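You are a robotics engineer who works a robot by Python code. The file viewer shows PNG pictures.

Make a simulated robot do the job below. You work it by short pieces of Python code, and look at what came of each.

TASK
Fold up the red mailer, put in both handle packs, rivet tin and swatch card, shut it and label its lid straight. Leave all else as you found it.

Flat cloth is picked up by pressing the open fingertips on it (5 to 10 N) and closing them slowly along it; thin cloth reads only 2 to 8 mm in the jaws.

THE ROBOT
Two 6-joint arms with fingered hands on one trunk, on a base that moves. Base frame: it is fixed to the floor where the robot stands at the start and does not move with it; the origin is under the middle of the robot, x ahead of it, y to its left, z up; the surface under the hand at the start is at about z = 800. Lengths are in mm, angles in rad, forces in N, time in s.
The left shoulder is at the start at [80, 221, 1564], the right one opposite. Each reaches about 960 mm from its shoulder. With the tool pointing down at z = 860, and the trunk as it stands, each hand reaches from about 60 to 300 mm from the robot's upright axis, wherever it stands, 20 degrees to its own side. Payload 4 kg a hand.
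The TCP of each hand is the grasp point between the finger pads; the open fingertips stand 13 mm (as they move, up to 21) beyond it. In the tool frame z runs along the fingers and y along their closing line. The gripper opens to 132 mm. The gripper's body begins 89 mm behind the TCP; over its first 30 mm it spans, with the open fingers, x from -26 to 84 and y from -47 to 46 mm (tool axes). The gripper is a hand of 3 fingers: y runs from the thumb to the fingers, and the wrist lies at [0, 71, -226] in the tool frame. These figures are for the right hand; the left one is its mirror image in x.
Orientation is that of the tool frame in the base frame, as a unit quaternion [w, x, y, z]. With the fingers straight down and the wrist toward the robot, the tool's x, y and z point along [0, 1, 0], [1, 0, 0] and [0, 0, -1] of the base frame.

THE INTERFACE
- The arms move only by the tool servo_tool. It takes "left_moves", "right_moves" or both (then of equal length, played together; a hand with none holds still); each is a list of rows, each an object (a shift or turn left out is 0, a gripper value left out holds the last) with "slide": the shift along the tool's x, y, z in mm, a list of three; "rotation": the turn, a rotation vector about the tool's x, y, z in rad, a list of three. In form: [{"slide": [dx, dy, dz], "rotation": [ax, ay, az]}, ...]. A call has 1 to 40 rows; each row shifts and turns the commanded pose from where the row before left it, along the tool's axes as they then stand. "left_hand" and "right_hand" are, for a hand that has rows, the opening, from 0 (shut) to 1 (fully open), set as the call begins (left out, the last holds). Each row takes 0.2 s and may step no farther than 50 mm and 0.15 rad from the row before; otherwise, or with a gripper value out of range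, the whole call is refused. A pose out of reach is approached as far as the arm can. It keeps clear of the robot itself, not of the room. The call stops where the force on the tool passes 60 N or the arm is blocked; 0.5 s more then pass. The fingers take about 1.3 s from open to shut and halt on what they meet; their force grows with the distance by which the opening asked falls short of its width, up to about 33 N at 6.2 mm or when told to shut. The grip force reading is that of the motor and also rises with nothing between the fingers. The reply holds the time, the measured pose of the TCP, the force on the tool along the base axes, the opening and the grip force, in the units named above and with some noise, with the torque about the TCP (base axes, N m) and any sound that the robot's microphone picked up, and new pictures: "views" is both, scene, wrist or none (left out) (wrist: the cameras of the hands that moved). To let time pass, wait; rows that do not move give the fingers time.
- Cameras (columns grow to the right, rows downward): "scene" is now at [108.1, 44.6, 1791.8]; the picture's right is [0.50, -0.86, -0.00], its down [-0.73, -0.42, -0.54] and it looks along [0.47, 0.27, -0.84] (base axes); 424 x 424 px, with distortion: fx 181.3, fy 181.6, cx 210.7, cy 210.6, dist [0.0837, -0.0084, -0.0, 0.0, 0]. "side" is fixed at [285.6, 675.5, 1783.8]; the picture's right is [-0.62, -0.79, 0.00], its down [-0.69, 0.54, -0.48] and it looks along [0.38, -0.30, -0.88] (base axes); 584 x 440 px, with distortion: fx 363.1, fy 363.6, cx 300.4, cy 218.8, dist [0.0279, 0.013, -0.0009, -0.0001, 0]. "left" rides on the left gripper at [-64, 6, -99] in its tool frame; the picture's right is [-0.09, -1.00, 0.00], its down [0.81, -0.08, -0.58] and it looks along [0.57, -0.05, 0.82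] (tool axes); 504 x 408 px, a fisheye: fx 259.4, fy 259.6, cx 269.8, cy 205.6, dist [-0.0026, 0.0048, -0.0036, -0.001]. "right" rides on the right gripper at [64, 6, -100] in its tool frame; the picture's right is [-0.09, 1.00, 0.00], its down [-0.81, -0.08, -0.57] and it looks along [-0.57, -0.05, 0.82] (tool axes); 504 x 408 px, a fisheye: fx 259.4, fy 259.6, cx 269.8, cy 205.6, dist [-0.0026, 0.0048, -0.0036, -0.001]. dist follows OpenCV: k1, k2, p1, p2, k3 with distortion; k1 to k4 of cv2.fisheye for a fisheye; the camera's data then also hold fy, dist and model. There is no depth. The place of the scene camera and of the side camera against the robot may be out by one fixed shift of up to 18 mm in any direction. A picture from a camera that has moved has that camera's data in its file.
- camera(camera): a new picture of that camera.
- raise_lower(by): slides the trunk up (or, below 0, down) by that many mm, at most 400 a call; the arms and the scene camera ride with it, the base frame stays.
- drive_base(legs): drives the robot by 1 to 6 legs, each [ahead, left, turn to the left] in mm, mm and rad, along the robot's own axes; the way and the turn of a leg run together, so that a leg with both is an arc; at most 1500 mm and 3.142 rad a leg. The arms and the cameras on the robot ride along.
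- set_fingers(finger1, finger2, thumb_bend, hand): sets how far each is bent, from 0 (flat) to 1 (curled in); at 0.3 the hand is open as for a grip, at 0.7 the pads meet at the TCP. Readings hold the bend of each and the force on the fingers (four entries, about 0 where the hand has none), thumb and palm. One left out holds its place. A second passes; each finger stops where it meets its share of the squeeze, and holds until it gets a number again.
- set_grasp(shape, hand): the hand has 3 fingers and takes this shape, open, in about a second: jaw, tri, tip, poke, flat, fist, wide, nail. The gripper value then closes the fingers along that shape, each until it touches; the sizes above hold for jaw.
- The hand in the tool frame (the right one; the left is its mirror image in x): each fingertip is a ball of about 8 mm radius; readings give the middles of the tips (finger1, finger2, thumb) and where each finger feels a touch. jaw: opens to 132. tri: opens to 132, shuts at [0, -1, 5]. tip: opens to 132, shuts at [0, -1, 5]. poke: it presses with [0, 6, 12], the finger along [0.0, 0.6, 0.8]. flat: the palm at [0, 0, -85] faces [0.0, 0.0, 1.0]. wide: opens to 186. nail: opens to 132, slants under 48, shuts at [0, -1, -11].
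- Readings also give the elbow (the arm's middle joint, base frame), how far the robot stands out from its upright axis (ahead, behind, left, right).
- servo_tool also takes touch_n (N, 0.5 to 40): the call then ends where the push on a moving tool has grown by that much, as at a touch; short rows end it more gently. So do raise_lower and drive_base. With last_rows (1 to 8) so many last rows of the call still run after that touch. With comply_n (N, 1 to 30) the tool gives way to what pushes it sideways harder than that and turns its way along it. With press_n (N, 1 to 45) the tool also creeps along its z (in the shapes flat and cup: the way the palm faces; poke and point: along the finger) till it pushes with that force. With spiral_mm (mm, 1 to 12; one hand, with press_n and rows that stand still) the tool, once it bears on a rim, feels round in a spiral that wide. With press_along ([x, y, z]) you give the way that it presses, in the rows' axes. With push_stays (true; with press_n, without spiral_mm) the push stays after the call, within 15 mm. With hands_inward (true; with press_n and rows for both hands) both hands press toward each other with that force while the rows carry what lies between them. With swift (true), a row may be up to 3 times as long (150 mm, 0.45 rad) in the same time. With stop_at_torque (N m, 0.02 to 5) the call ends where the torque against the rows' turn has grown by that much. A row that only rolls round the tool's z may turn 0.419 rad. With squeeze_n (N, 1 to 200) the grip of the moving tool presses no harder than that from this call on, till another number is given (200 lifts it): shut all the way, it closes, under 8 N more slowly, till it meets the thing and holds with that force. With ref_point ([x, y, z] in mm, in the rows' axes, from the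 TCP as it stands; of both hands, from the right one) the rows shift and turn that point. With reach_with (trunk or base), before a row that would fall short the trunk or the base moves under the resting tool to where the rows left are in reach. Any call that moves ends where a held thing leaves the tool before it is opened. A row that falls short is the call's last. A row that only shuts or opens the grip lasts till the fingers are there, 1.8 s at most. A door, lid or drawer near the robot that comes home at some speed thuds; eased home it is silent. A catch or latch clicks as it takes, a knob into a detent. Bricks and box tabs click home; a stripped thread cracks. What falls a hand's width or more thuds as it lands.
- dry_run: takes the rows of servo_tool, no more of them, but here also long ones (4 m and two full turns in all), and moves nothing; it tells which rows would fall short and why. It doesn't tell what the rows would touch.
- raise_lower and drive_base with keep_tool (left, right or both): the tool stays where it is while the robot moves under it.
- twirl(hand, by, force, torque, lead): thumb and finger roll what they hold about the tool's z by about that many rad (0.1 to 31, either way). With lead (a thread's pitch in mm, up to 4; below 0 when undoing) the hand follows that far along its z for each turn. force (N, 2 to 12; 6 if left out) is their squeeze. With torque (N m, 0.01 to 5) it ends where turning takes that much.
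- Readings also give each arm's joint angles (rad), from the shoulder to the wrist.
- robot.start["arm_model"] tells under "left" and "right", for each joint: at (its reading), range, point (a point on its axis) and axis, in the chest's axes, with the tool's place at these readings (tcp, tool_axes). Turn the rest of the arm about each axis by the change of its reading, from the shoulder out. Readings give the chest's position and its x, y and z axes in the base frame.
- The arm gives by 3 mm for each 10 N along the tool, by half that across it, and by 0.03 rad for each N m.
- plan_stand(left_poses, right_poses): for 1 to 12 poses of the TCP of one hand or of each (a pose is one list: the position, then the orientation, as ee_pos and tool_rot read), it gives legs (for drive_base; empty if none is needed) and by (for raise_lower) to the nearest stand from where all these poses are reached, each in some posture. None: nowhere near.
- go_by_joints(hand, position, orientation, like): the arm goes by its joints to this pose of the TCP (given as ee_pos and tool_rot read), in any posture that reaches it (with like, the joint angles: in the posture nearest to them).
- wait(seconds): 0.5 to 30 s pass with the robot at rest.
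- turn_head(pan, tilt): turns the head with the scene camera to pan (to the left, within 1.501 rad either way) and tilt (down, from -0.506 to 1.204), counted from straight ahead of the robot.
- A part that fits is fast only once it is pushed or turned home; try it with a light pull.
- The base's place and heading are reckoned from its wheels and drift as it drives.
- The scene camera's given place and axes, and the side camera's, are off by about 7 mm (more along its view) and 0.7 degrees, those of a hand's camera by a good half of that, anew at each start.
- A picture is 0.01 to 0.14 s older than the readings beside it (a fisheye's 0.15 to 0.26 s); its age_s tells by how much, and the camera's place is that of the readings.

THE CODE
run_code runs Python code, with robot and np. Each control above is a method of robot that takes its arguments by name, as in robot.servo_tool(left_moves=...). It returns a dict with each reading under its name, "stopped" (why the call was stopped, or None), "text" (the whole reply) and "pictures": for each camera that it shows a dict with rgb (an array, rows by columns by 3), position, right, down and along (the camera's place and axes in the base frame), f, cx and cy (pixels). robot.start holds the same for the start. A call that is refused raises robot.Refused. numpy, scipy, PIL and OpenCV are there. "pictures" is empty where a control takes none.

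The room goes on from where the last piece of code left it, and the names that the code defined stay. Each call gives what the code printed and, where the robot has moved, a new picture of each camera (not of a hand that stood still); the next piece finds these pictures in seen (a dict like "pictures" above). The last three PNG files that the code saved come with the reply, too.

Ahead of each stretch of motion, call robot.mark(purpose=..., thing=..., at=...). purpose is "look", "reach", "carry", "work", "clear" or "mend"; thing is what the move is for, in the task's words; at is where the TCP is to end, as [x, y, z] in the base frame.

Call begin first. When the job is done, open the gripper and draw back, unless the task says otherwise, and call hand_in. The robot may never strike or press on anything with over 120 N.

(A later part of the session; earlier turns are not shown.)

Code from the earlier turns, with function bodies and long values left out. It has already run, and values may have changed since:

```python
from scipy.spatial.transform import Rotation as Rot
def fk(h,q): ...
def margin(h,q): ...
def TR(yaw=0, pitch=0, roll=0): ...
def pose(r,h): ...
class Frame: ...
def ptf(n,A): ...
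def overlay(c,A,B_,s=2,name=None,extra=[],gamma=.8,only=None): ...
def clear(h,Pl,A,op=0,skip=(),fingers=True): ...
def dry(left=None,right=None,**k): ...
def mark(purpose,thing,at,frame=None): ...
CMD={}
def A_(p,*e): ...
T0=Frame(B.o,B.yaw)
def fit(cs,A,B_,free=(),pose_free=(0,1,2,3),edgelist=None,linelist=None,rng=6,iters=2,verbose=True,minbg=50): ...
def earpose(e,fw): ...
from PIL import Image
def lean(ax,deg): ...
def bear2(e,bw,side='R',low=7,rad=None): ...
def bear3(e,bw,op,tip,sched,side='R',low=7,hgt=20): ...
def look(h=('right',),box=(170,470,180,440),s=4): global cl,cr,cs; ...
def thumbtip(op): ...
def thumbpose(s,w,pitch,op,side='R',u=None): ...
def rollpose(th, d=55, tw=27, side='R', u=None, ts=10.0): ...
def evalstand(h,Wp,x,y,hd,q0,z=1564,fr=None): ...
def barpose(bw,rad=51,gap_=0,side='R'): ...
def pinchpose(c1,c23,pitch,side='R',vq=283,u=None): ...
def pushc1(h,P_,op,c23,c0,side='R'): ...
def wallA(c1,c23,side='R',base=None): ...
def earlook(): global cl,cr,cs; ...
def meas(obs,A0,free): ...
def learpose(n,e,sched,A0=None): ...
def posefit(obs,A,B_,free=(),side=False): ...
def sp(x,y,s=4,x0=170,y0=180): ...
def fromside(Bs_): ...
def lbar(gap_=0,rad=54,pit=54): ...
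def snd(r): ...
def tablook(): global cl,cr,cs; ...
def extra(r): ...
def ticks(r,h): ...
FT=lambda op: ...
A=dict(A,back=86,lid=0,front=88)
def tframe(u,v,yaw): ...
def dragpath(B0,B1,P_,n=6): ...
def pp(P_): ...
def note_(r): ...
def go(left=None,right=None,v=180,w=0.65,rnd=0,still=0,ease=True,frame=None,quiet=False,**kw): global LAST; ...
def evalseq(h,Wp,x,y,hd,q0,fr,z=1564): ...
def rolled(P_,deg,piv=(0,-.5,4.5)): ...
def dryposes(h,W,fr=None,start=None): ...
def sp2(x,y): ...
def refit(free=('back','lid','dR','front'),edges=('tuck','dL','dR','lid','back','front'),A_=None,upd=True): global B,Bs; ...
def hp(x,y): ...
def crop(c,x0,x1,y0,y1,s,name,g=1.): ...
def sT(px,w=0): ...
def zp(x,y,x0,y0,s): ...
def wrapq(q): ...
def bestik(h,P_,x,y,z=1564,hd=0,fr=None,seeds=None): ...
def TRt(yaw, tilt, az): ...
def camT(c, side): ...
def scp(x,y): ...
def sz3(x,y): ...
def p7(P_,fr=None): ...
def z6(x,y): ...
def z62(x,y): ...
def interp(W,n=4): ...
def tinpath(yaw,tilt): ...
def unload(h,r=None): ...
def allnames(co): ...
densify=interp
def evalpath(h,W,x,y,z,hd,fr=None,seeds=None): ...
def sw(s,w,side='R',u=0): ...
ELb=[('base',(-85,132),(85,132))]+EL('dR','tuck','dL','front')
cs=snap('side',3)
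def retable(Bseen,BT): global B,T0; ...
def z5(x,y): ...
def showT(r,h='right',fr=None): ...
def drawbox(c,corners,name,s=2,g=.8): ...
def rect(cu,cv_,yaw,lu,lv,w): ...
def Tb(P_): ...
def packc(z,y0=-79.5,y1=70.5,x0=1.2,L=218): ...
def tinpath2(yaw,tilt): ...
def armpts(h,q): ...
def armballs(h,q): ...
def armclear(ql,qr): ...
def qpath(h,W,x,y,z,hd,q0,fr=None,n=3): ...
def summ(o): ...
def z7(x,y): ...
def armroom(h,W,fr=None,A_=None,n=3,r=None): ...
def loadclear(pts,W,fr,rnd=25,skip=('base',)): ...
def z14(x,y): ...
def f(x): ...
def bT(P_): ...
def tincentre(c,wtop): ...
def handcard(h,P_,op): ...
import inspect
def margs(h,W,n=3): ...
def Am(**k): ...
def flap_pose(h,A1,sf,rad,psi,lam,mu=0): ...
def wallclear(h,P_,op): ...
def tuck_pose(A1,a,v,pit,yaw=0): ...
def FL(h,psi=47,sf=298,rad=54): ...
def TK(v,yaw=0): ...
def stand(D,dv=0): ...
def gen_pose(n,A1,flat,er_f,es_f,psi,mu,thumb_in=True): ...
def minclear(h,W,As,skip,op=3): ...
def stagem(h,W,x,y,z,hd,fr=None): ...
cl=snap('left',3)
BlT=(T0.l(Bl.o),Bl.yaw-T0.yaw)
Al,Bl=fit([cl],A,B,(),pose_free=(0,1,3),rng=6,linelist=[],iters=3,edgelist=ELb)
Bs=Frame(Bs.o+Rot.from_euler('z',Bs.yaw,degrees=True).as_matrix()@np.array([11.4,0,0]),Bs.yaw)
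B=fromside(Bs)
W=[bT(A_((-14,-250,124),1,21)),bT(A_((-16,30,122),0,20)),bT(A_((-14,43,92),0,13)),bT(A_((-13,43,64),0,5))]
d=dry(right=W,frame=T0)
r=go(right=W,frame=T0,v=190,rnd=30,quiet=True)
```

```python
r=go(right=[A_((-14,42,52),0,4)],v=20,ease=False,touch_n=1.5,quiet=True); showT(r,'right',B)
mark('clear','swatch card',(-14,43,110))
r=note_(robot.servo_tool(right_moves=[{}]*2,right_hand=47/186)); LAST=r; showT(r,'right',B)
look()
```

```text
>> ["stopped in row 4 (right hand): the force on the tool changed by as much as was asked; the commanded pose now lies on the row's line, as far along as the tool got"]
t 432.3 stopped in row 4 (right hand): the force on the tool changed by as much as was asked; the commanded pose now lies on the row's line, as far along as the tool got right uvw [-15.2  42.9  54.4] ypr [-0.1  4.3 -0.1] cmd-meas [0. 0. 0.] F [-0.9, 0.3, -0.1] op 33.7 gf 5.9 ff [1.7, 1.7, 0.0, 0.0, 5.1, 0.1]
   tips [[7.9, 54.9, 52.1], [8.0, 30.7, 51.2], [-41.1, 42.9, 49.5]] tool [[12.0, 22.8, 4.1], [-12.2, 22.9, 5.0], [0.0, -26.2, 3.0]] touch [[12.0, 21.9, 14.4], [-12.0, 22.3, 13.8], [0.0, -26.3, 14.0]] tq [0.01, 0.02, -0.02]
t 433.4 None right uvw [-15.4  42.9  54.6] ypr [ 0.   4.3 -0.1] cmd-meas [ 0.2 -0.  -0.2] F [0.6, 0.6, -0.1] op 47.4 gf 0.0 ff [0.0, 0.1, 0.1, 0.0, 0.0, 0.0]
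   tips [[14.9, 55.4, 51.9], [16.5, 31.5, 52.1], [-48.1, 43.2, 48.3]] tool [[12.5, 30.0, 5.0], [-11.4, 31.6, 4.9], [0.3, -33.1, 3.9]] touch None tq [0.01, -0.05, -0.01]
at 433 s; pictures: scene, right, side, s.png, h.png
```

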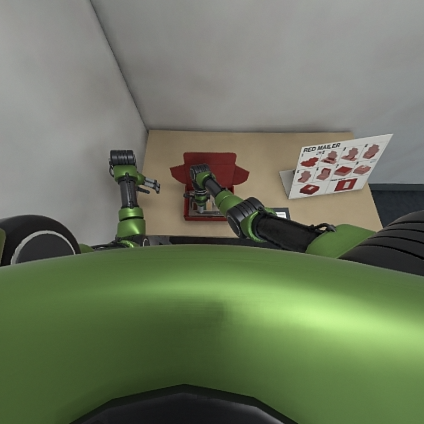

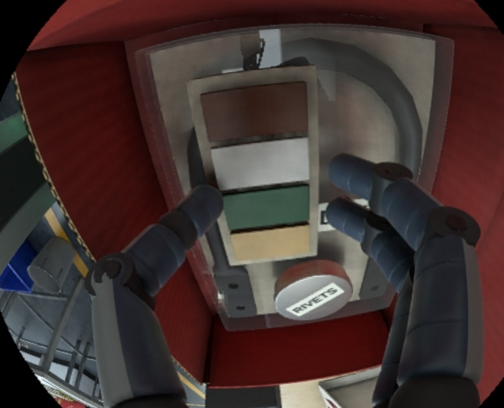

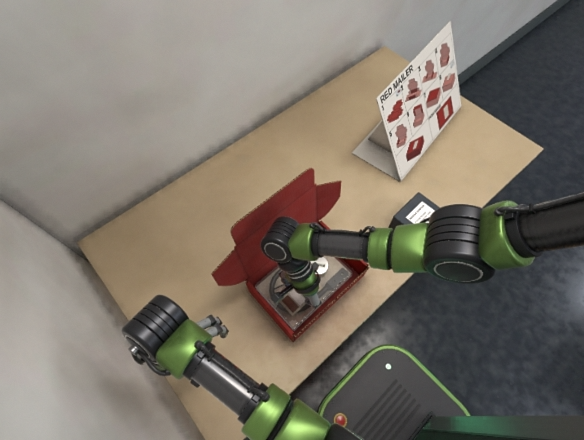

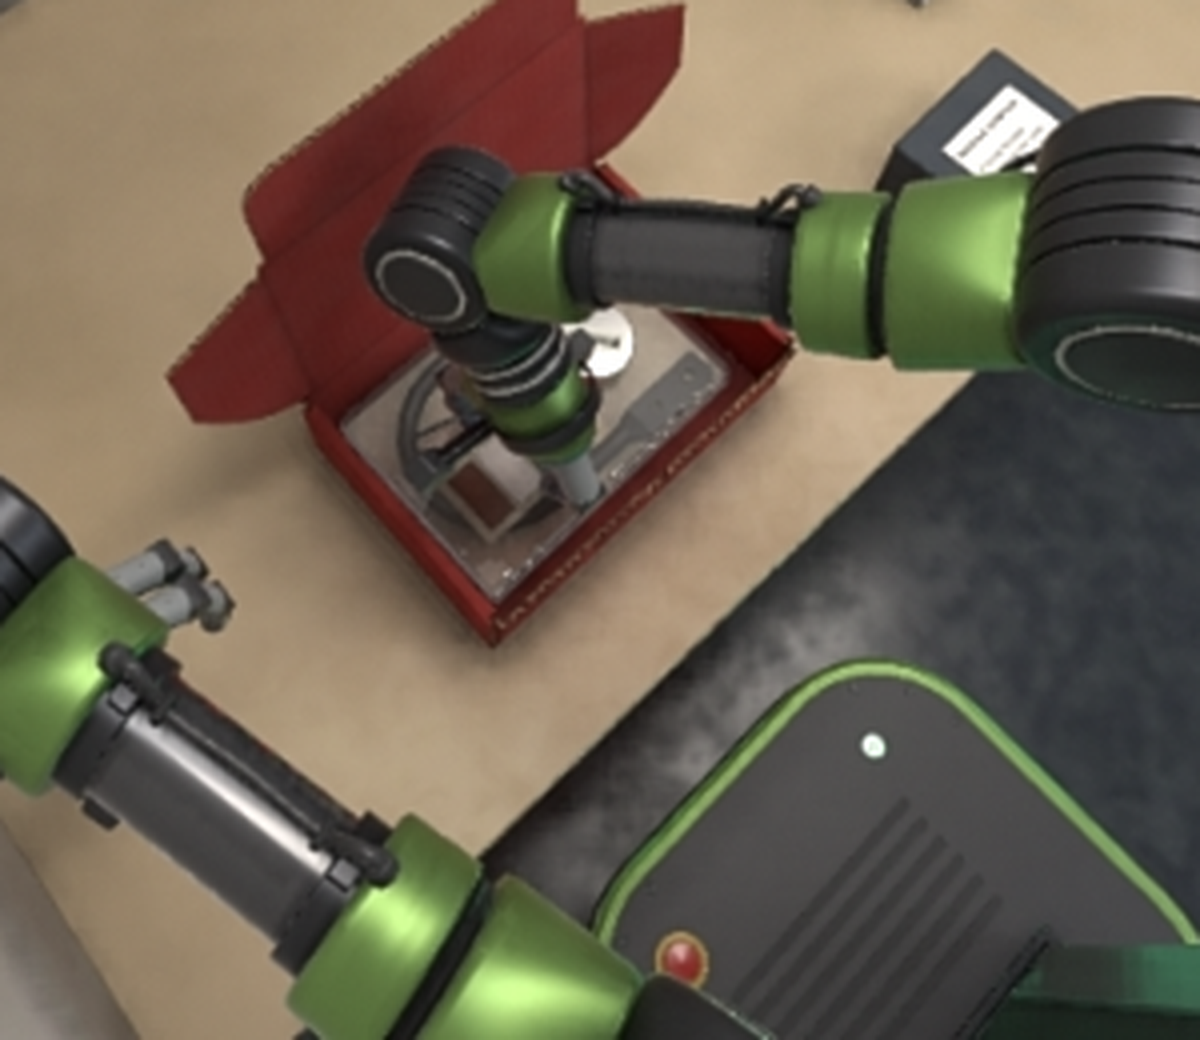

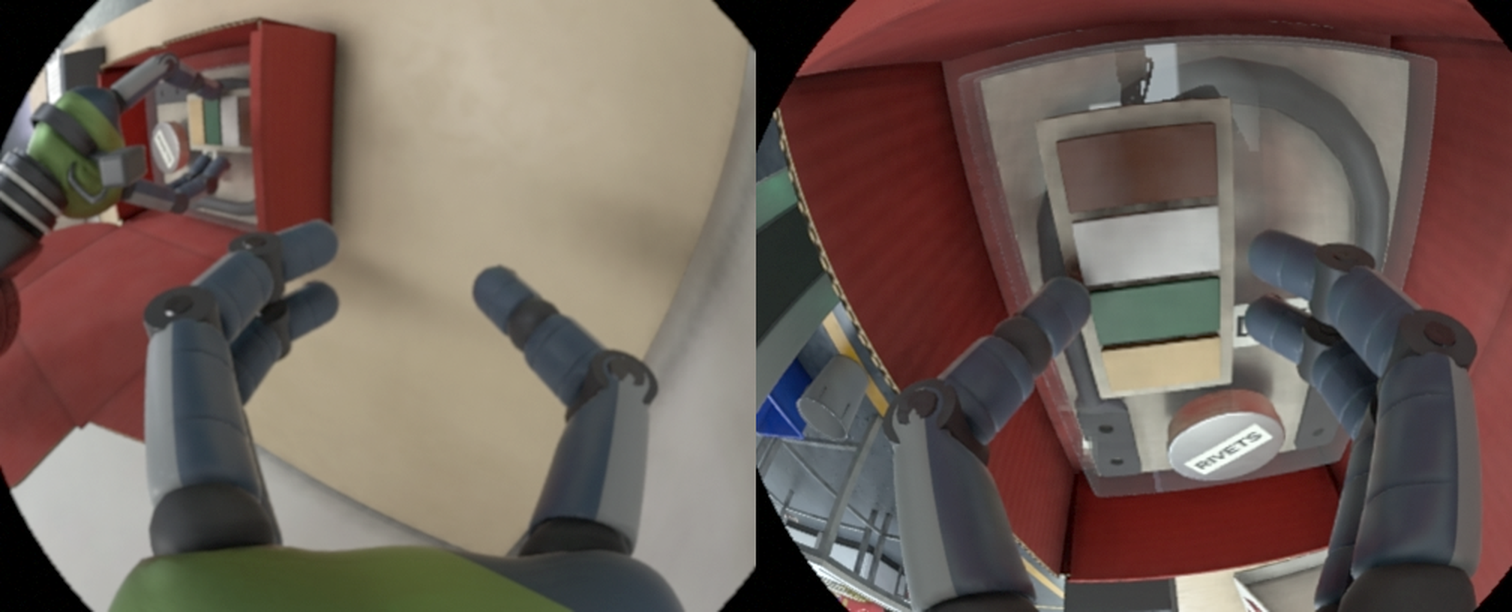

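```python
OPS={'left':132.,'right':186.}
def tkp(t,l,mu,psi=57,flat=(394,93)): return gen_pose('tuck',Am(tuck=t,lid=l),flat,(1,0,0),(0,1,0),psi,mu,True)
def flp(h,d,l,mu,psi=47,sf=298,rad=53,tuck=66):
    sg=-1 if h=='right' else 1; n='dR' if sg<0 else 'dL'
    return gen_pose(n,Am(**{n:d,'lid':l,'tuck':tuck}),(sf,sg*(122+rad)),(0,sg,0),(1,0,0),psi,mu,True)
def alongsheet(P_,n,A1,d):
    # back off in the panel's plane, along the approach direction
    en=ptf(n,A1)[0][:,2]; z=P_[1][:,2]; a=z-(z@en)*en; a/=np.linalg.norm(a); return (P_[0]-d*a,P_[1])
seqT=((0,2.4,34),(20,3,30),(45,4,20),(70,4.5,6),(95,5,-9),(113,5,-20),(128,5,-30))
WT=[tkp(*s) for s in seqT]
preT=alongsheet(WT[0],'tuck',A,52)
PL0=B.inv(pose(LAST,'left')); PR0=B.inv(pose(LAST,'right'))
print(PL0[0],preT[0],WT[0][0],WT[0][1][:,2])
midL=(np.array([40,215,255.]),Rot.from_rotvec(0.6*Rot.from_matrix(preT[1]@PL0[1].T).as_rotvec()).as_matrix()@PL0[1])
WL=[midL,preT]
o=armroom('left',[PL0]+WL+WT,B); print([round(float(margin('left',x[0])[0]),2) for x in o])
for P_ in densify([PL0]+WL+[WT[0]],3): print(P_[0].round(0),clear('left',P_,A,40)[:2])
for P_,s in zip(WT,seqT): print(s,clear('left',P_,Am(tuck=s[0],lid=s[1]),3,skip=('tuck',))[:2])
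GR=flp('right',18.8,2.4,28); preR=alongsheet(GR,'dR',A,50); print(GR[0],preR[0],GR[1][:,2])
WR=[A_((-15,40,100),0,14),A_((-15,-40,135),8,26),(np.array([10,-170,200.]),Rot.from_rotvec(0.7*Rot.from_matrix(preR[1]@TR(8,26).T).as_rotvec()).as_matrix()@TR(8,26)),preR]
o=armroom('right',[PR0]+WR+[GR],B); print([round(float(margin('right',x[0])[0]),2) for x in o])
for P_ in densify([PR0]+WR+[GR],3): print(P_[0].round(0),clear('right',P_,A,44)[:2])
```

```text
[ 13.3 281.5 165.5] [107.6 140.  335.5] [106.2  96.4 307.2] [ 0.5 -0.7 -0.5]
IK ((-0.23, 5), 52) box (110, 'tuck') card 655 arms -13 wall -1
[0.37, 0.11, -0.09, -0.22, -0.23, -0.17, -0.04, -0.0, 0.04, 0.08, 0.12, 0.16, 0.21, 0.25, 0.29, 0.34, 0.38, 0.44, 0.49, 0.58, 0.67, 0.77, 0.85, 0.85, 0.86, 0.86, 0.87, 0.88]
[ 13. 282. 166.] [(52, 'neck', 'wallL'), (87, 'f1m', 'dL')]
[ 22. 259. 195.] [(33, 'wrist', 'wallL'), (64, 'f1m', 'dL')]
[ 31. 237. 225.] [(13, 'wrist', 'wallL'), (48, 'f1d', 'dL')]
[ 40. 215. 255.] [(-1, 'wrist', 'wallL'), (45, 'f1d', 'dL')]
[ 63. 190. 282.] [(6, 'wrist', 'wallL'), (51, 'f1d', 'dL')]
[ 85. 165. 309.] [(19, 'wrist', 'wallL'), (36, 'f2d', 'tuck')]
[108. 140. 335.] [(16, 'thd', 'tuck'), (39, 'wrist', 'wallL')]
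[107. 125. 326.] [(14, 'thd', 'tuck'), (53, 'wrist', 'wallL')]
[107. 111. 317.] [(14, 'thd', 'tuck'), (47, 'thd', 'lid')]
[106.  96. 307.] [(13, 'f2d', 'tuck'), (39, 'thd', 'lid')]
(0, 2.4, 34) [(35, 'f1d', 'lid'), (45, 'f1d', 'dL')]
(20, 3, 30) [(34, 'f1d', 'lid'), (45, 'f1d', 'dL')]
(45, 4, 20) [(34, 'f1d', 'lid'), (44, 'f1d', 'dL')]
(70, 4.5, 6) [(32, 'f1d', 'lid'), (42, 'f1d', 'dL')]
(95, 5, -9) [(31, 'f1d', 'lid'), (39, 'f1d', 'dL')]
(113, 5, -20) [(29, 'f1d', 'lid'), (37, 'f1d', 'dL')]
(128, 5, -30) [(25, 'f1d', 'lid'), (33, 'thd', 'dL')]
[  84.1 -174.4  213. ] [  74.9 -206.6  250.1] [ 0.6  0.4 -0.7]
IK ((0.06, 5), 117) box (9, 'tuck') card 212 arms 162 wall 326
[0.28, 0.23, 0.19, 0.17, 0.15, 0.14, 0.15, 0.16, 0.14, 0.1, 0.08, 0.07, 0.06, 0.11, 0.15, 0.19]
[-15.  43.  55.] [(9, 'wrist', 'tuck'), (15, 'wrist', 'lid')]
[-15.  42.  70.] [(22, 'thm', 'front'), (23, 'wrist', 'tuck')]
[-15.  41.  85.] [(28, 'thm', 'front'), (37, 'wrist', 'tuck')]
[-15.  40. 100.] [(34, 'thm', 'front'), (51, 'wrist', 'tuck')]
[-15.  13. 112.] [(40, 'thm', 'front'), (68, 'f2p', 'lid')]
[-15. -13. 123.] [(46, 'thm', 'front'), (72, 'f2m', 'lid')]
[-15. -40. 135.] [(53, 'thm', 'front'), (74, 'f2m', 'lid')]
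[ -7. -83. 157.] [(61, 'thd', 'inR'), (61, 'thd', 'strR')]
[   2. -127.  178.] [(50, 'f2m', 'dR'), (62, 'f1d', 'lid')]
[  10. -170.  200.] [(34, 'f1m', 'dR'), (71, 'f1d', 'lid')]
[  32. -182.  217.] [(13, 'f1d', 'dR'), (67, 'f1d', 'lid')]
[  53. -194.  233.] [(17, 'f1d', 'dR'), (71, 'f1d', 'lid')]
[  75. -207.  250.] [(21, 'thd', 'dR'), (72, 'thd', 'lid')]
[  78. -196.  238.] [(17, 'thd', 'dR'), (62, 'thd', 'lid')]
[  81. -185.  225.] [(17, 'thd', 'dR'), (51, 'thd', 'lid')]
[  84. -174.  213.] [(17, 'thd', 'dR'), (41, 'thd', 'lid')]
at 433 s; pictures: none, as the robot has not moved
```

```python
def chest(r=None):
    r=r or LAST; ch=np.array(r['chest position']); hd=np.degrees(r['robot x, y, heading'][2]); return ch,hd,Rot.from_euler('z',hd,degrees=True).as_matrix()
def qof(h,W,q0=None,fr=None):
    ch,hd,Rz=chest(); o=qpath(h,W,ch[0],ch[1],ch[2],hd,LAST[h+'_joint angles'] if q0 is None else q0,fr or B,4); return np.array(o[-1][0])
def Pq(h,q,fr=None):
    ch,hd,Rz=chest(); f=fk(h,q); return (fr or B).inv((ch+Rz@f[0],Rz@f[1]))
def jpath(h,Pa,Pb,n=6,qa=None,qb=None,bump=None):
    qa=qof(h,[Pa,Pa]) if qa is None else qa
    qb=qof(h,[Pa,Pb],qa) if qb is None else qb
    L=[]
    for i in range(1,n+1):
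        s=i/n; q=qa+(qb-qa)*s+(0 if bump is None else np.array(bump)*np.sin(np.pi*s)); L.append(Pq(h,q))
    L[-1]=Pb
    return L,qb
qa=np.array(LAST['left_joint angles']); print(qa, Pq('left',qa)[0])
WL,qb=jpath('left',PL0,preT,8); print(qb.round(2))
for P_ in WL: print(P_[0].round(0),clear('left',P_,A,40)[:2])
o=armroom('left',[PL0]+WL+WT,B)
WR2,qb=jpath('right',WR[0],preR,8,qa=qof('right',[PR0,WR[0]])); print(qb.round(2))
for P_ in WR2: print(P_[0].round(0),clear('right',P_,A,44)[:2])
```

```text
[ 0.2  0.1  0.   1.6 -0.2 -1.6 -1.9] [ 10.9 280.5 167.1]
[ 0.2  0.2  0.   1.6  1.1 -2.   0.2]
[ 41. 247. 182.] [(45, 'f1d', 'dL'), (52, 'wrist', 'wallL')]
[ 66. 219. 205.] [(10, 'f1d', 'dL'), (50, 'wrist', 'wallL')]
[ 86. 198. 229.] [(13, 'f1d', 'dL'), (46, 'f2d', 'lid')]
[102. 182. 254.] [(7, 'thd', 'dL'), (37, 'f2d', 'tuck')]
[112. 170. 277.] [(13, 'thd', 'dL'), (35, 'f2d', 'tuck')]
[117. 159. 298.] [(24, 'thd', 'tuck'), (28, 'thd', 'lid')]
[115. 149. 317.] [(13, 'thd', 'tuck'), (41, 'thd', 'lid')]
[108. 140. 335.] [(16, 'thd', 'tuck'), (39, 'wrist', 'wallL')]
IK ((-0.04, 5), 52) box (110, 'tuck') card 655 arms -13 wall 39
[ 0.3  0.1  0.   1.7  0.8 -1.9  0.2]
[  5.  15. 111.] [(32, 'wrist', 'tuck'), (44, 'f1p', 'lid')]
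[ 23. -12. 125.] [(21, 'wrist', 'tuck'), (27, 'f1p', 'lid')]
[ 39. -40. 141.] [(14, 'f1p', 'lid'), (19, 'wrist', 'tuck')]
[ 53. -71. 159.] [(3, 'f1p', 'lid'), (11, 'f2p', 'dR')]
[  64. -103.  179.] [(-6, 'f2p', 'dR'), (-5, 'f1m', 'lid')]
[  71. -137.  201.] [(-5, 'f1d', 'dR'), (8, 'f1d', 'lid')]
[  75. -172.  225.] [(8, 'f2d', 'dR'), (45, 'f1d', 'lid')]
[  75. -207.  250.] [(21, 'thd', 'dR'), (72, 'thd', 'lid')]
at 433 s; pictures: none, as the robot has not moved
```

```python
def tkp(t,l,mu,psi=60,flat=(394,93)): return gen_pose('tuck',Am(tuck=t,lid=l),flat,(1,0,0),(0,1,0),psi,mu,True)
WT=[tkp(*s) for s in seqT]
g=tkp(0,2.4,38); preT=(g[0]+[0,48,4],g[1])
WL,qb=jpath('left',PL0,preT,6); print(qb.round(2))
bumps=[(-22,8,0),(-45,15,0),(-48,20,0),(-36,22,0),(-16,18,0),(0,0,0)]
WL=[(p+np.array(b),R) for (p,R),b in zip(WL,bumps)]
for P_ in densify([PL0]+WL+[WT[0]],2): print(P_[0].round(0),clear('left',P_,A,40)[:2])
o=armroom('left',[PL0]+WL+WT,B); print([round(float(margin('left',x[0])[0]),2) for x in o])
WR=[A_((-15,40,100),0,14),A_((-15,-40,135),8,26),(np.array([0,-185,200.]),Rot.from_rotvec(0.7*Rot.from_matrix(preR[1]@TR(8,26).T).as_rotvec()).as_matrix()@TR(8,26)),(preR[0]+[-35,-14,-4],preR[1]),preR]
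o=armroom('right',[PR0]+WR+[GR],B); print(min(clear('right',P_,A,44)[0] for P_ in densify(WR,4)))
print(dry(left=WL+[WT[0]],right=WR)[:300])
```

```text
[ 0.3  0.2  0.   1.6  1.1 -1.9  0.1]
[ 13. 282. 166.] [(52, 'neck', 'wallL'), (87, 'f1m', 'dL')]
[ 18. 263. 175.] [(47, 'wrist', 'wallL'), (73, 'f1m', 'dL')]
[ 23. 245. 184.] [(43, 'wrist', 'wallL'), (59, 'f1d', 'dL')]
[ 26. 232. 197.] [(37, 'wrist', 'wallL'), (51, 'f1d', 'dL')]
[ 28. 220. 210.] [(33, 'wrist', 'wallL'), (45, 'f1d', 'dL')]
[ 37. 211. 224.] [(28, 'wrist', 'wallL'), (37, 'f1d', 'dL')]
[ 46. 203. 238.] [(25, 'wrist', 'wallL'), (36, 'f1d', 'dL')]
[ 59. 196. 252.] [(21, 'wrist', 'wallL'), (38, 'f1d', 'dL')]
[ 71. 190. 265.] [(19, 'wrist', 'wallL'), (43, 'thd', 'dL')]
[ 83. 182. 277.] [(18, 'wrist', 'wallL'), (38, 'thd', 'dL')]
[ 95. 174. 289.] [(19, 'wrist', 'wallL'), (36, 'thd', 'dL')]
[101. 159. 300.] [(26, 'wrist', 'wallL'), (27, 'thd', 'tuck')]
[106. 144. 311.] [(14, 'thd', 'tuck'), (33, 'wrist', 'wallL')]
[106. 120. 309.] [(14, 'thd', 'tuck'), (40, 'thd', 'lid')]
[106.  96. 307.] [(13, 'f2d', 'tuck'), (39, 'thd', 'lid')]
IK ((0.06, 5), 57) box (111, 'tuck') card 658 arms -12 wall 19
[0.37, 0.34, 0.32, 0.31, 0.27, 0.25, 0.23, 0.2, 0.18, 0.16, 0.13, 0.12, 0.11, 0.08, 0.07, 0.07, 0.06, 0.06, 0.06, 0.07, 0.08, 0.09, 0.12, 0.16, 0.2, 0.23, 0.27, 0.31, 0.35, 0.4, 0.46, 0.54, 0.63, 0.73, 0.82, 0.87, 0.86, 0.86, 0.87, 0.87]
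IK ((0.02, 5), 110) box (9, 'tuck') card 212 arms 162 wall 326
(21, 'thd', 'dR')
every row is in reach
left fingertips at the last pose, as now bent (base frame): [[658.0, 547.0, 1125.0], [656.0, 558.0, 1104.0], [606.0, 520.0, 1100.0]]
right fingertips at the last pose, as now bent (base frame): [[650.0, 230.0, 1067.0], [644.0, 213.0, 1051.0], [596.0, 255.0, 1040.0]]
at 433 s; pictures: scene, side
```

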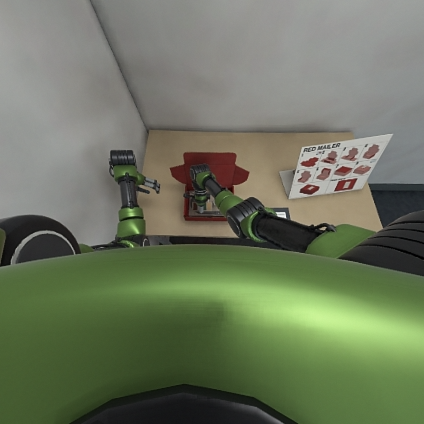

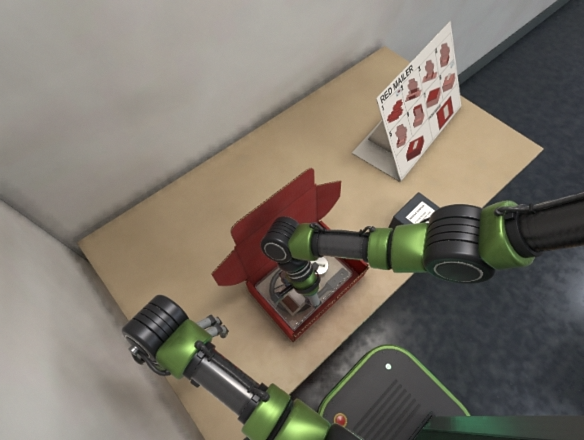

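```python
WL=[(p+np.array([0,dv,0]),R) for (p,R),dv in zip(WL,(-4,-10,-12,-12,-8,0))]
print(min(clear('left',P_,A,40)[0] for P_ in densify([PL0]+WL,3)))
holdR=(preR[0]+[-8,-18,-6],preR[1])
WR=WR[:3]+[(preR[0]+[-38,-22,-10],preR[1]),holdR]
print(min(clear('right',P_,A,44)[0] for P_ in densify(WR,4)),clear('right',holdR,A,44)[:1])
d=dry(left=WL,right=WR); print(d[:120]); assert 'every row' in d
mark('reach','red mailer (tuck flap of the lid)',WT[0][0])
r=go(left=WL,right=WR,v=190,w=0.7,rnd=20,quiet=True,left_hand=42/132,right_hand=44/186); showT(r,'left',B); showT(r,'right',B)
look()
overlay(cl,A,B,2,'a.png')
```

```text
(14, 'thd', 'tuck')
(30, 'thd', 'dR') [(30, 'thd', 'dR')]
every row is in reach
left fingertips at the last pose, as now bent (base frame): [[654.0, 596.0, 1130.0], [651.0, 608.0
t 437.9 None left uvw [104.6 144.6 310.7] ypr [ 33.5  15.6 -64. ] cmd-meas [ 1.4 -0.3  0.2] F [-0.3, 0.1, -0.6] op 42.0 gf 0.1 ff [0.1, 0.0, 0.0, 0.1, 0.0, 0.0]
   tips [[132.2, 149.6, 326.4], [131.3, 161.7, 305.7], [82.1, 126.1, 300.8]] tool [[-12.2, 29.0, 6.4], [11.8, 29.2, 6.3], [0.3, -30.6, 3.5]] touch None tq [-0.01, -0.02, 0.01]
t 437.9 None right uvw [  67.5 -225.2  244. ] ypr [-38.   17.9  44.8] cmd-meas [-0.6  0.6  0.1] F [-1.3, -0.4, 0.0] op 44.9 gf 0.0 ff [0.0, 0.1, 0.0, 0.0, 0.0, 0.0]
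   tips [[95.9, -232.1, 257.9], [89.8, -249.0, 241.8], [46.0, -205.4, 232.3]] tool [[12.1, 29.5, 5.0], [-12.0, 29.9, 5.0], [0.1, -31.4, 3.2]] touch None tq [-0.01, -0.02, 0.0]
at 438 s; pictures: scene, right, left, side, s.png, h.png, a.png
```

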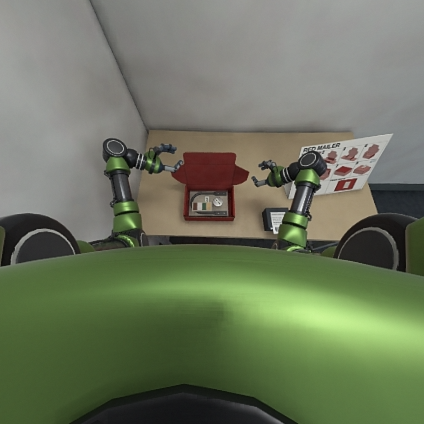

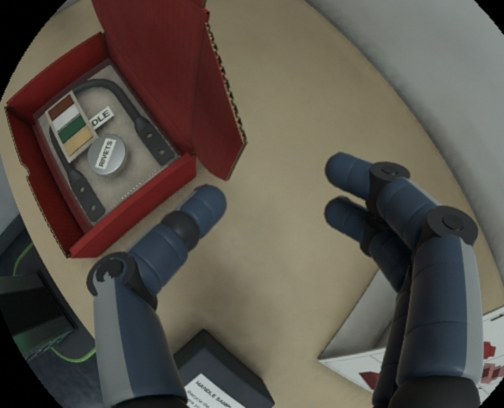

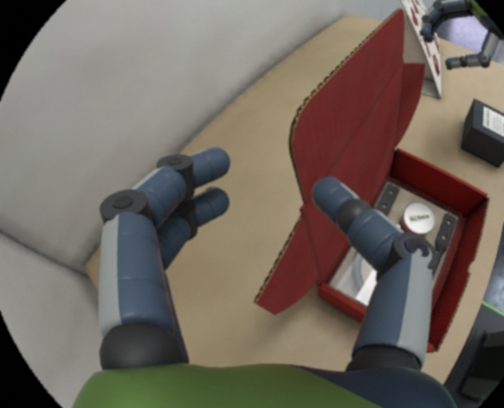

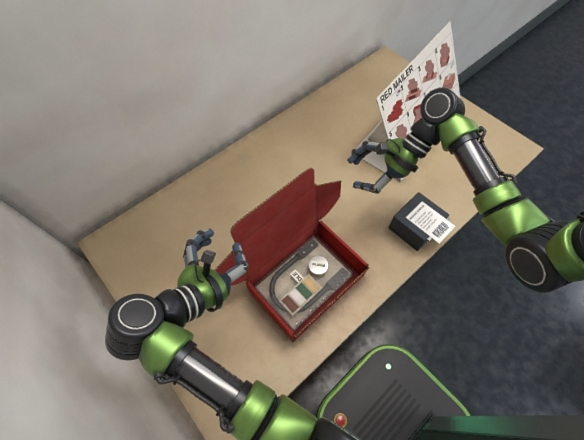

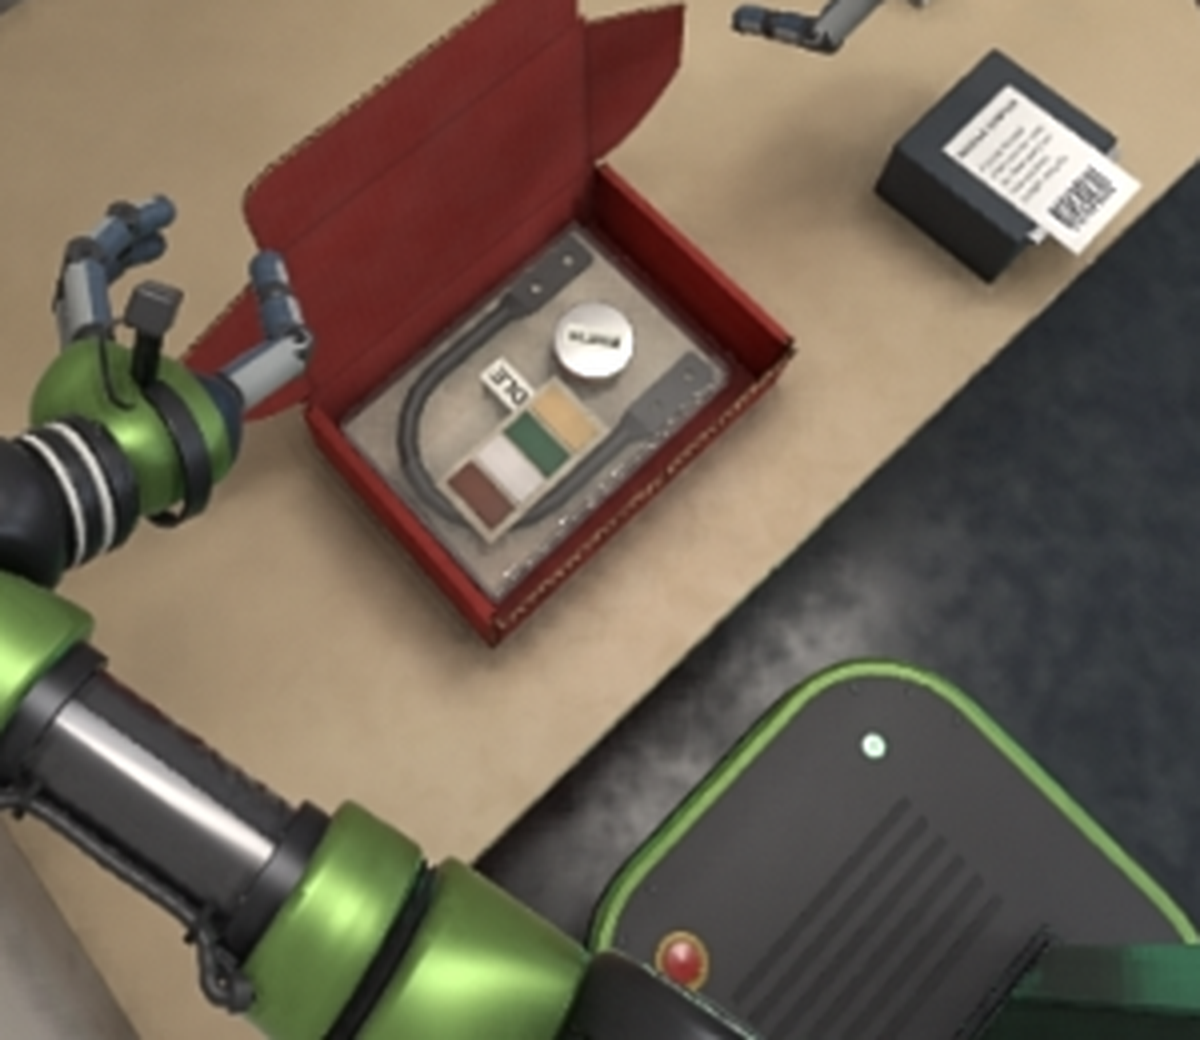

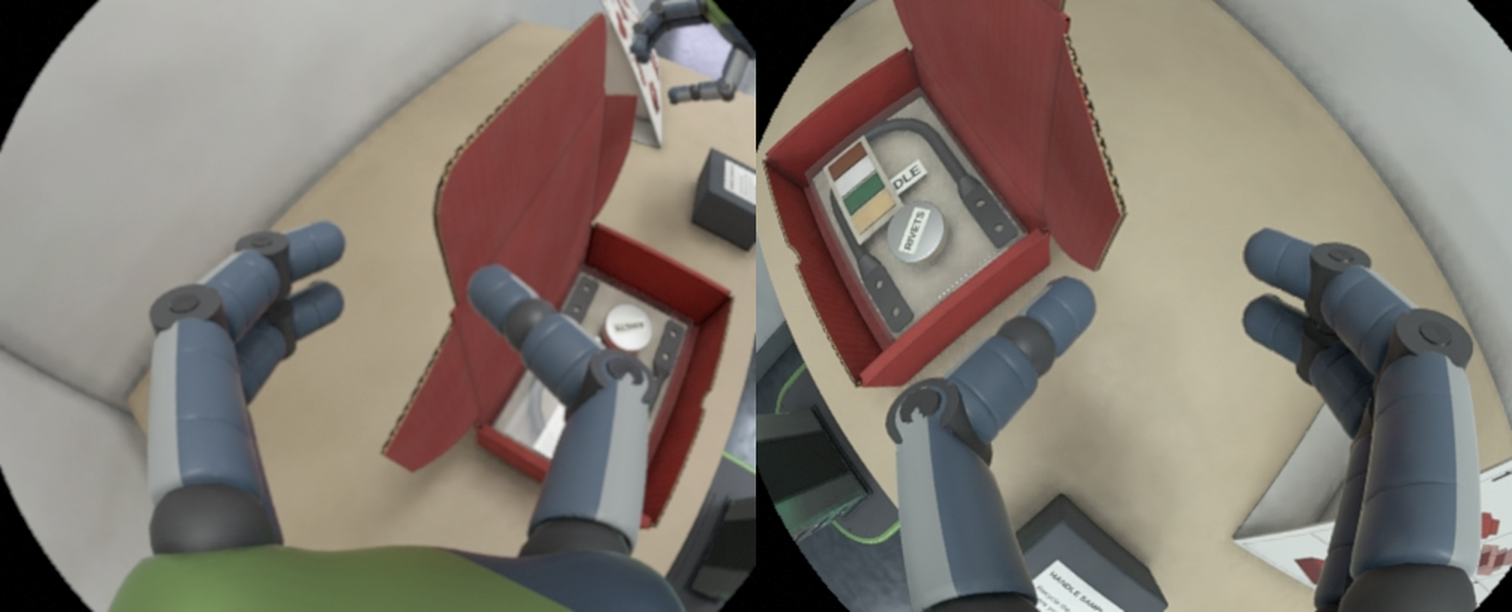

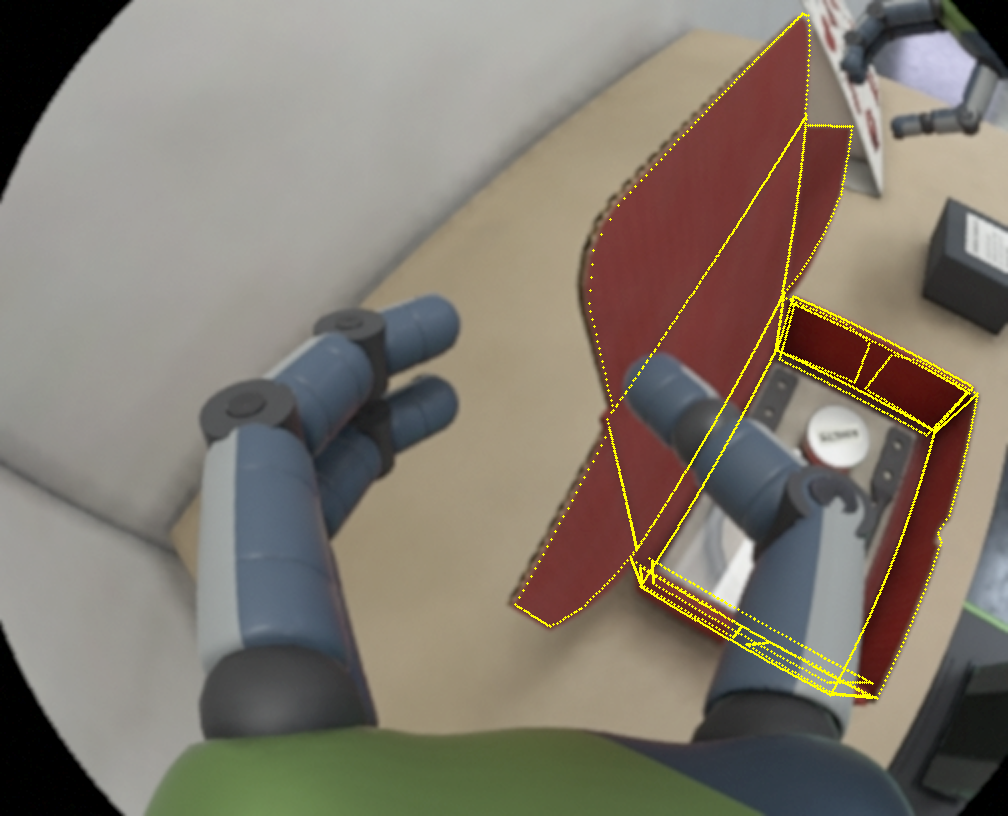

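```python
dT=np.array([2.5,0,0])
WT=[(p+dT,R) for p,R in [tkp(*s) for s in seqT]]
r=go(left=[WT[0]],v=110,quiet=True,left_hand=34/132)
r=note_(robot.servo_tool(left_moves=[{}]*3,left_hand=0,squeeze_n=15)); LAST=r; showT(r,'left',B)
look(); overlay(cl,A,B,2,'a.png')
```

```text
t 442.0 None left uvw [108.8  96.7 307.9] ypr [ 30.2  14.  -62.9] cmd-meas [-0.  -0.2 -0.9] F [-1.4, 0.1, -0.2] op 3.6 gf 15.0 ff [6.0, 5.9, 0.0, 0.1, 12.2, 0.0]
   tips [[119.2, 92.5, 318.1], [118.4, 103.3, 297.2], [104.0, 90.6, 305.2]] tool [[-11.3, 9.2, 4.2], [12.2, 8.7, 5.3], [-0.5, -7.7, 3.0]] touch [[-12.0, 4.1, 1.9], [10.7, 3.4, 2.7], [0.3, -3.9, 6.1]] tq [-0.03, 0.05, -0.06]
at 442 s; pictures: scene, left, side, s.png, h.png, a.png
```

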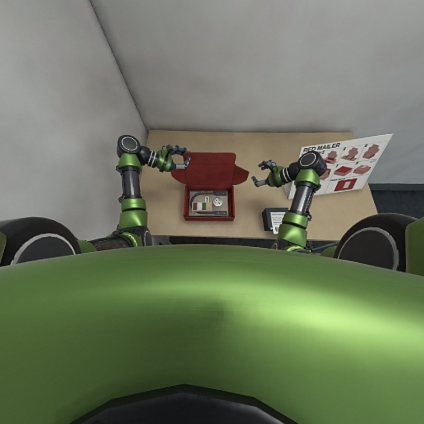

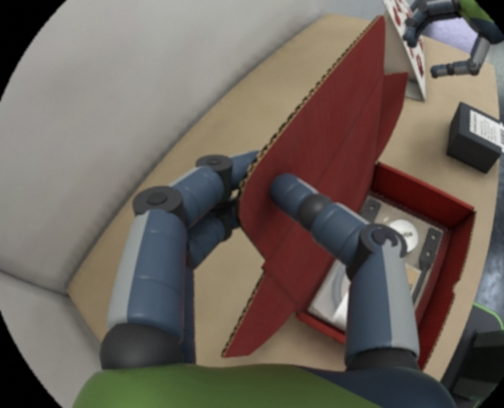

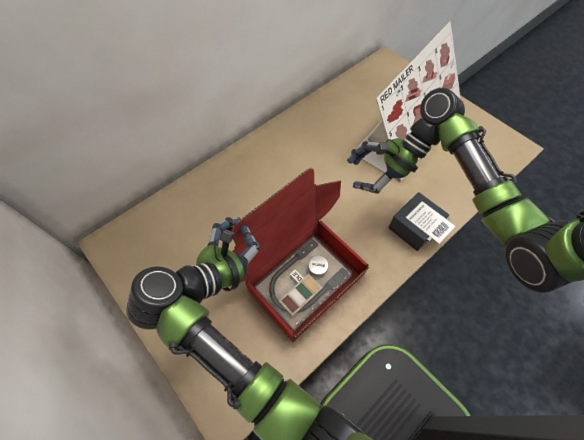

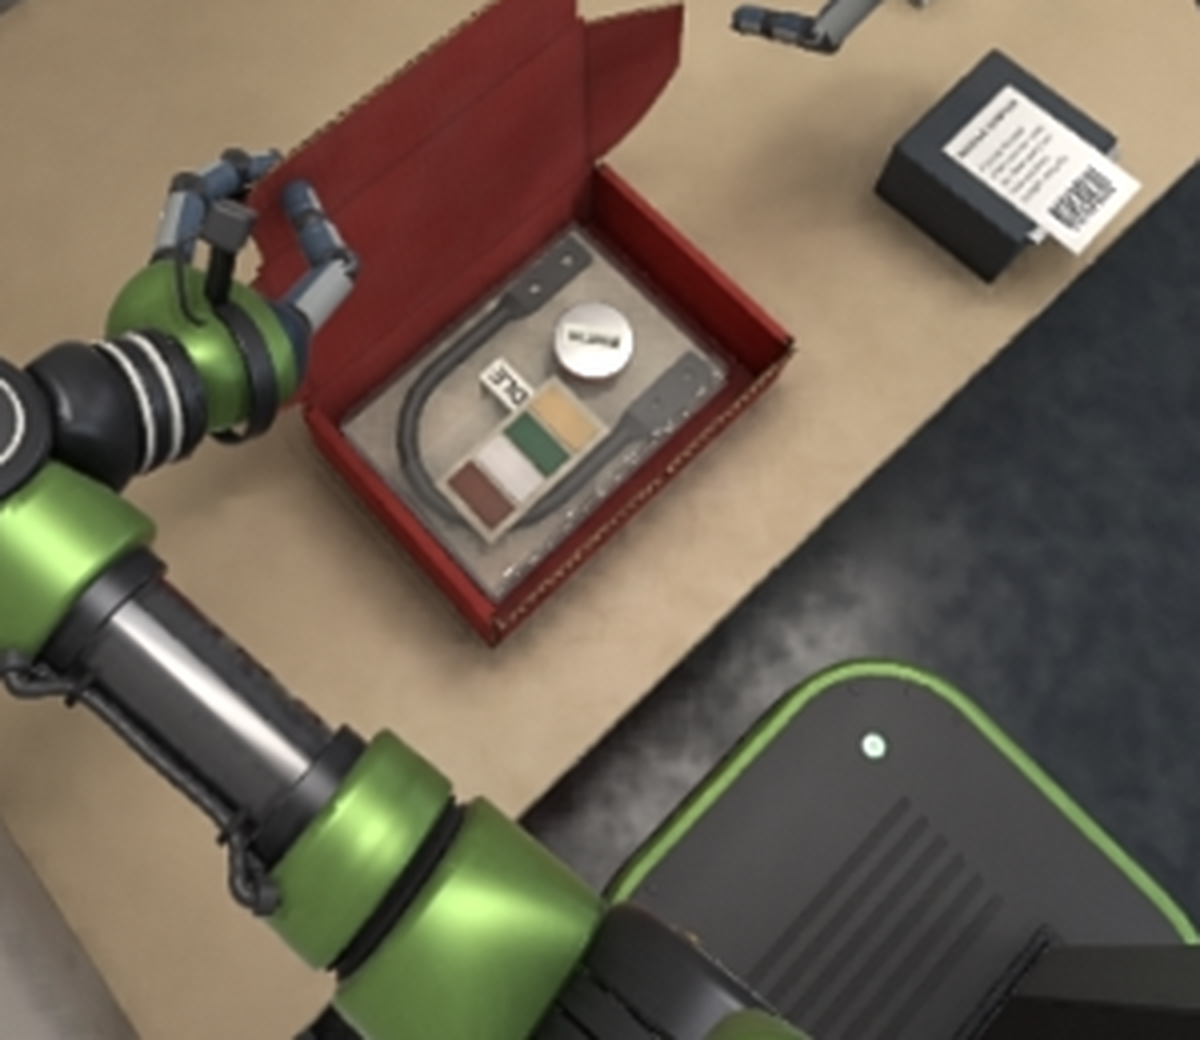

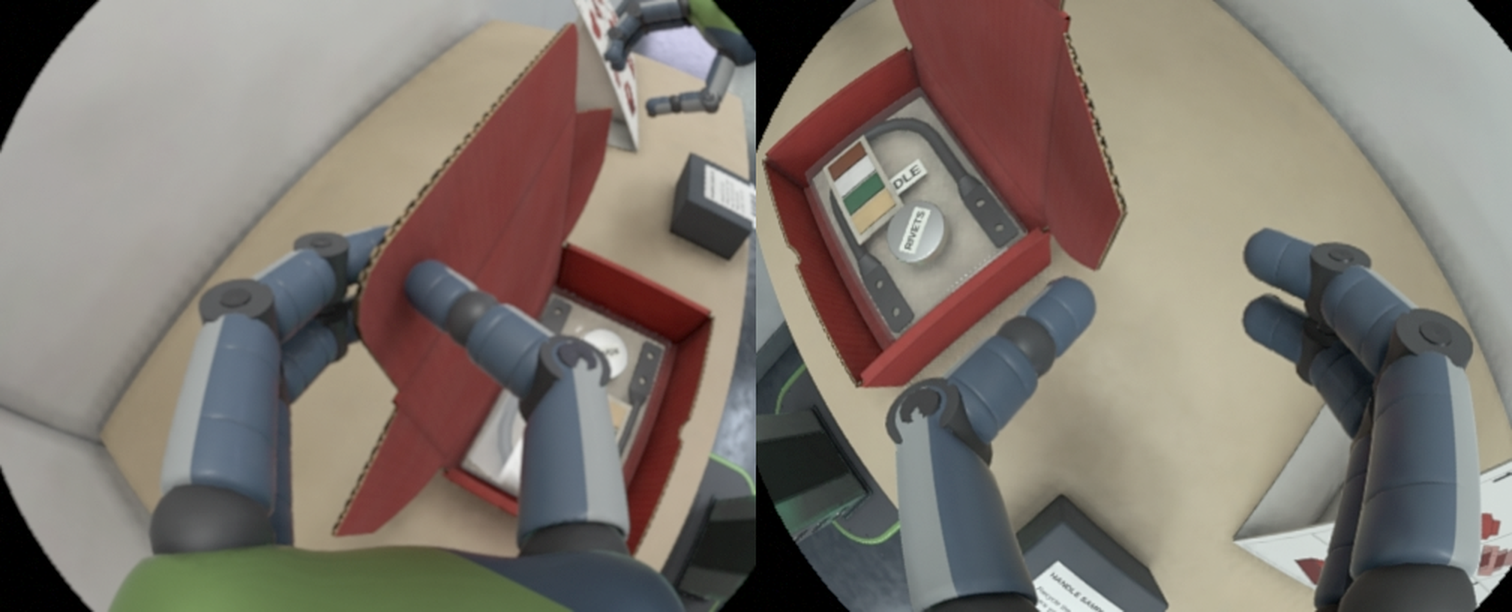

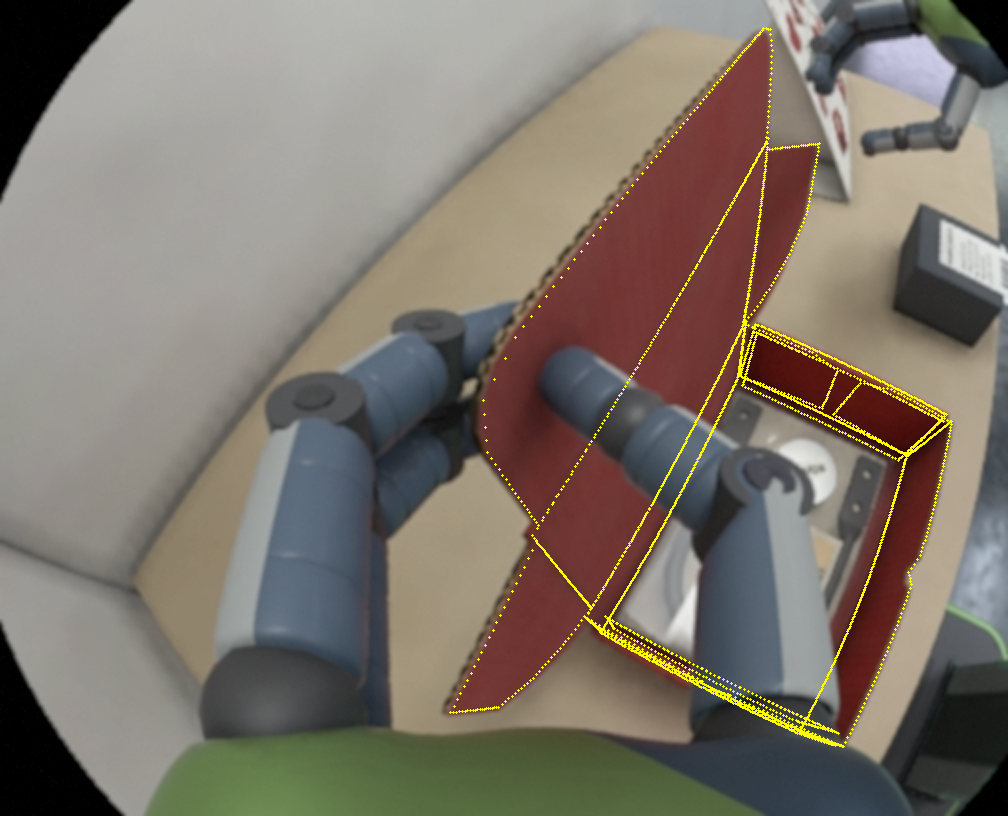

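```python
mark('work','red mailer (tuck flap of the lid)',WT[-1][0])
r=go(left=[WT[1],WT[2]],v=70,w=0.55,quiet=True); showT(r,'left',B)
look(box=(180,400,140,360),s=5); overlay(cl,Am(tuck=45,lid=4),B,2,'a.png')
```

```text
t 444.3 None left uvw [ 64.7  96.8 297.1] ypr [ 28.6  51.2 -81.6] cmd-meas [ 1.5  0.  -5.2] F [-2.3, -1.0, 12.5] op 3.6 gf 15.3 ff [10.4, 5.1, 0.0, 0.1, 11.1, 0.0]
   tips [[67.6, 89.6, 313.3], [78.9, 101.6, 295.7], [63.1, 93.0, 293.7]] tool [[-11.8, 12.0, 6.1], [11.9, 8.1, 4.4], [-0.7, -4.7, 2.5]] touch [[-12.8, 8.4, 3.6], [9.9, 3.2, 1.9], [1.3, 0.0, 5.0]] tq [-0.1, 0.06, 0.01]
at 444 s; pictures: scene, left, side, s.png, h.png, a.png
```

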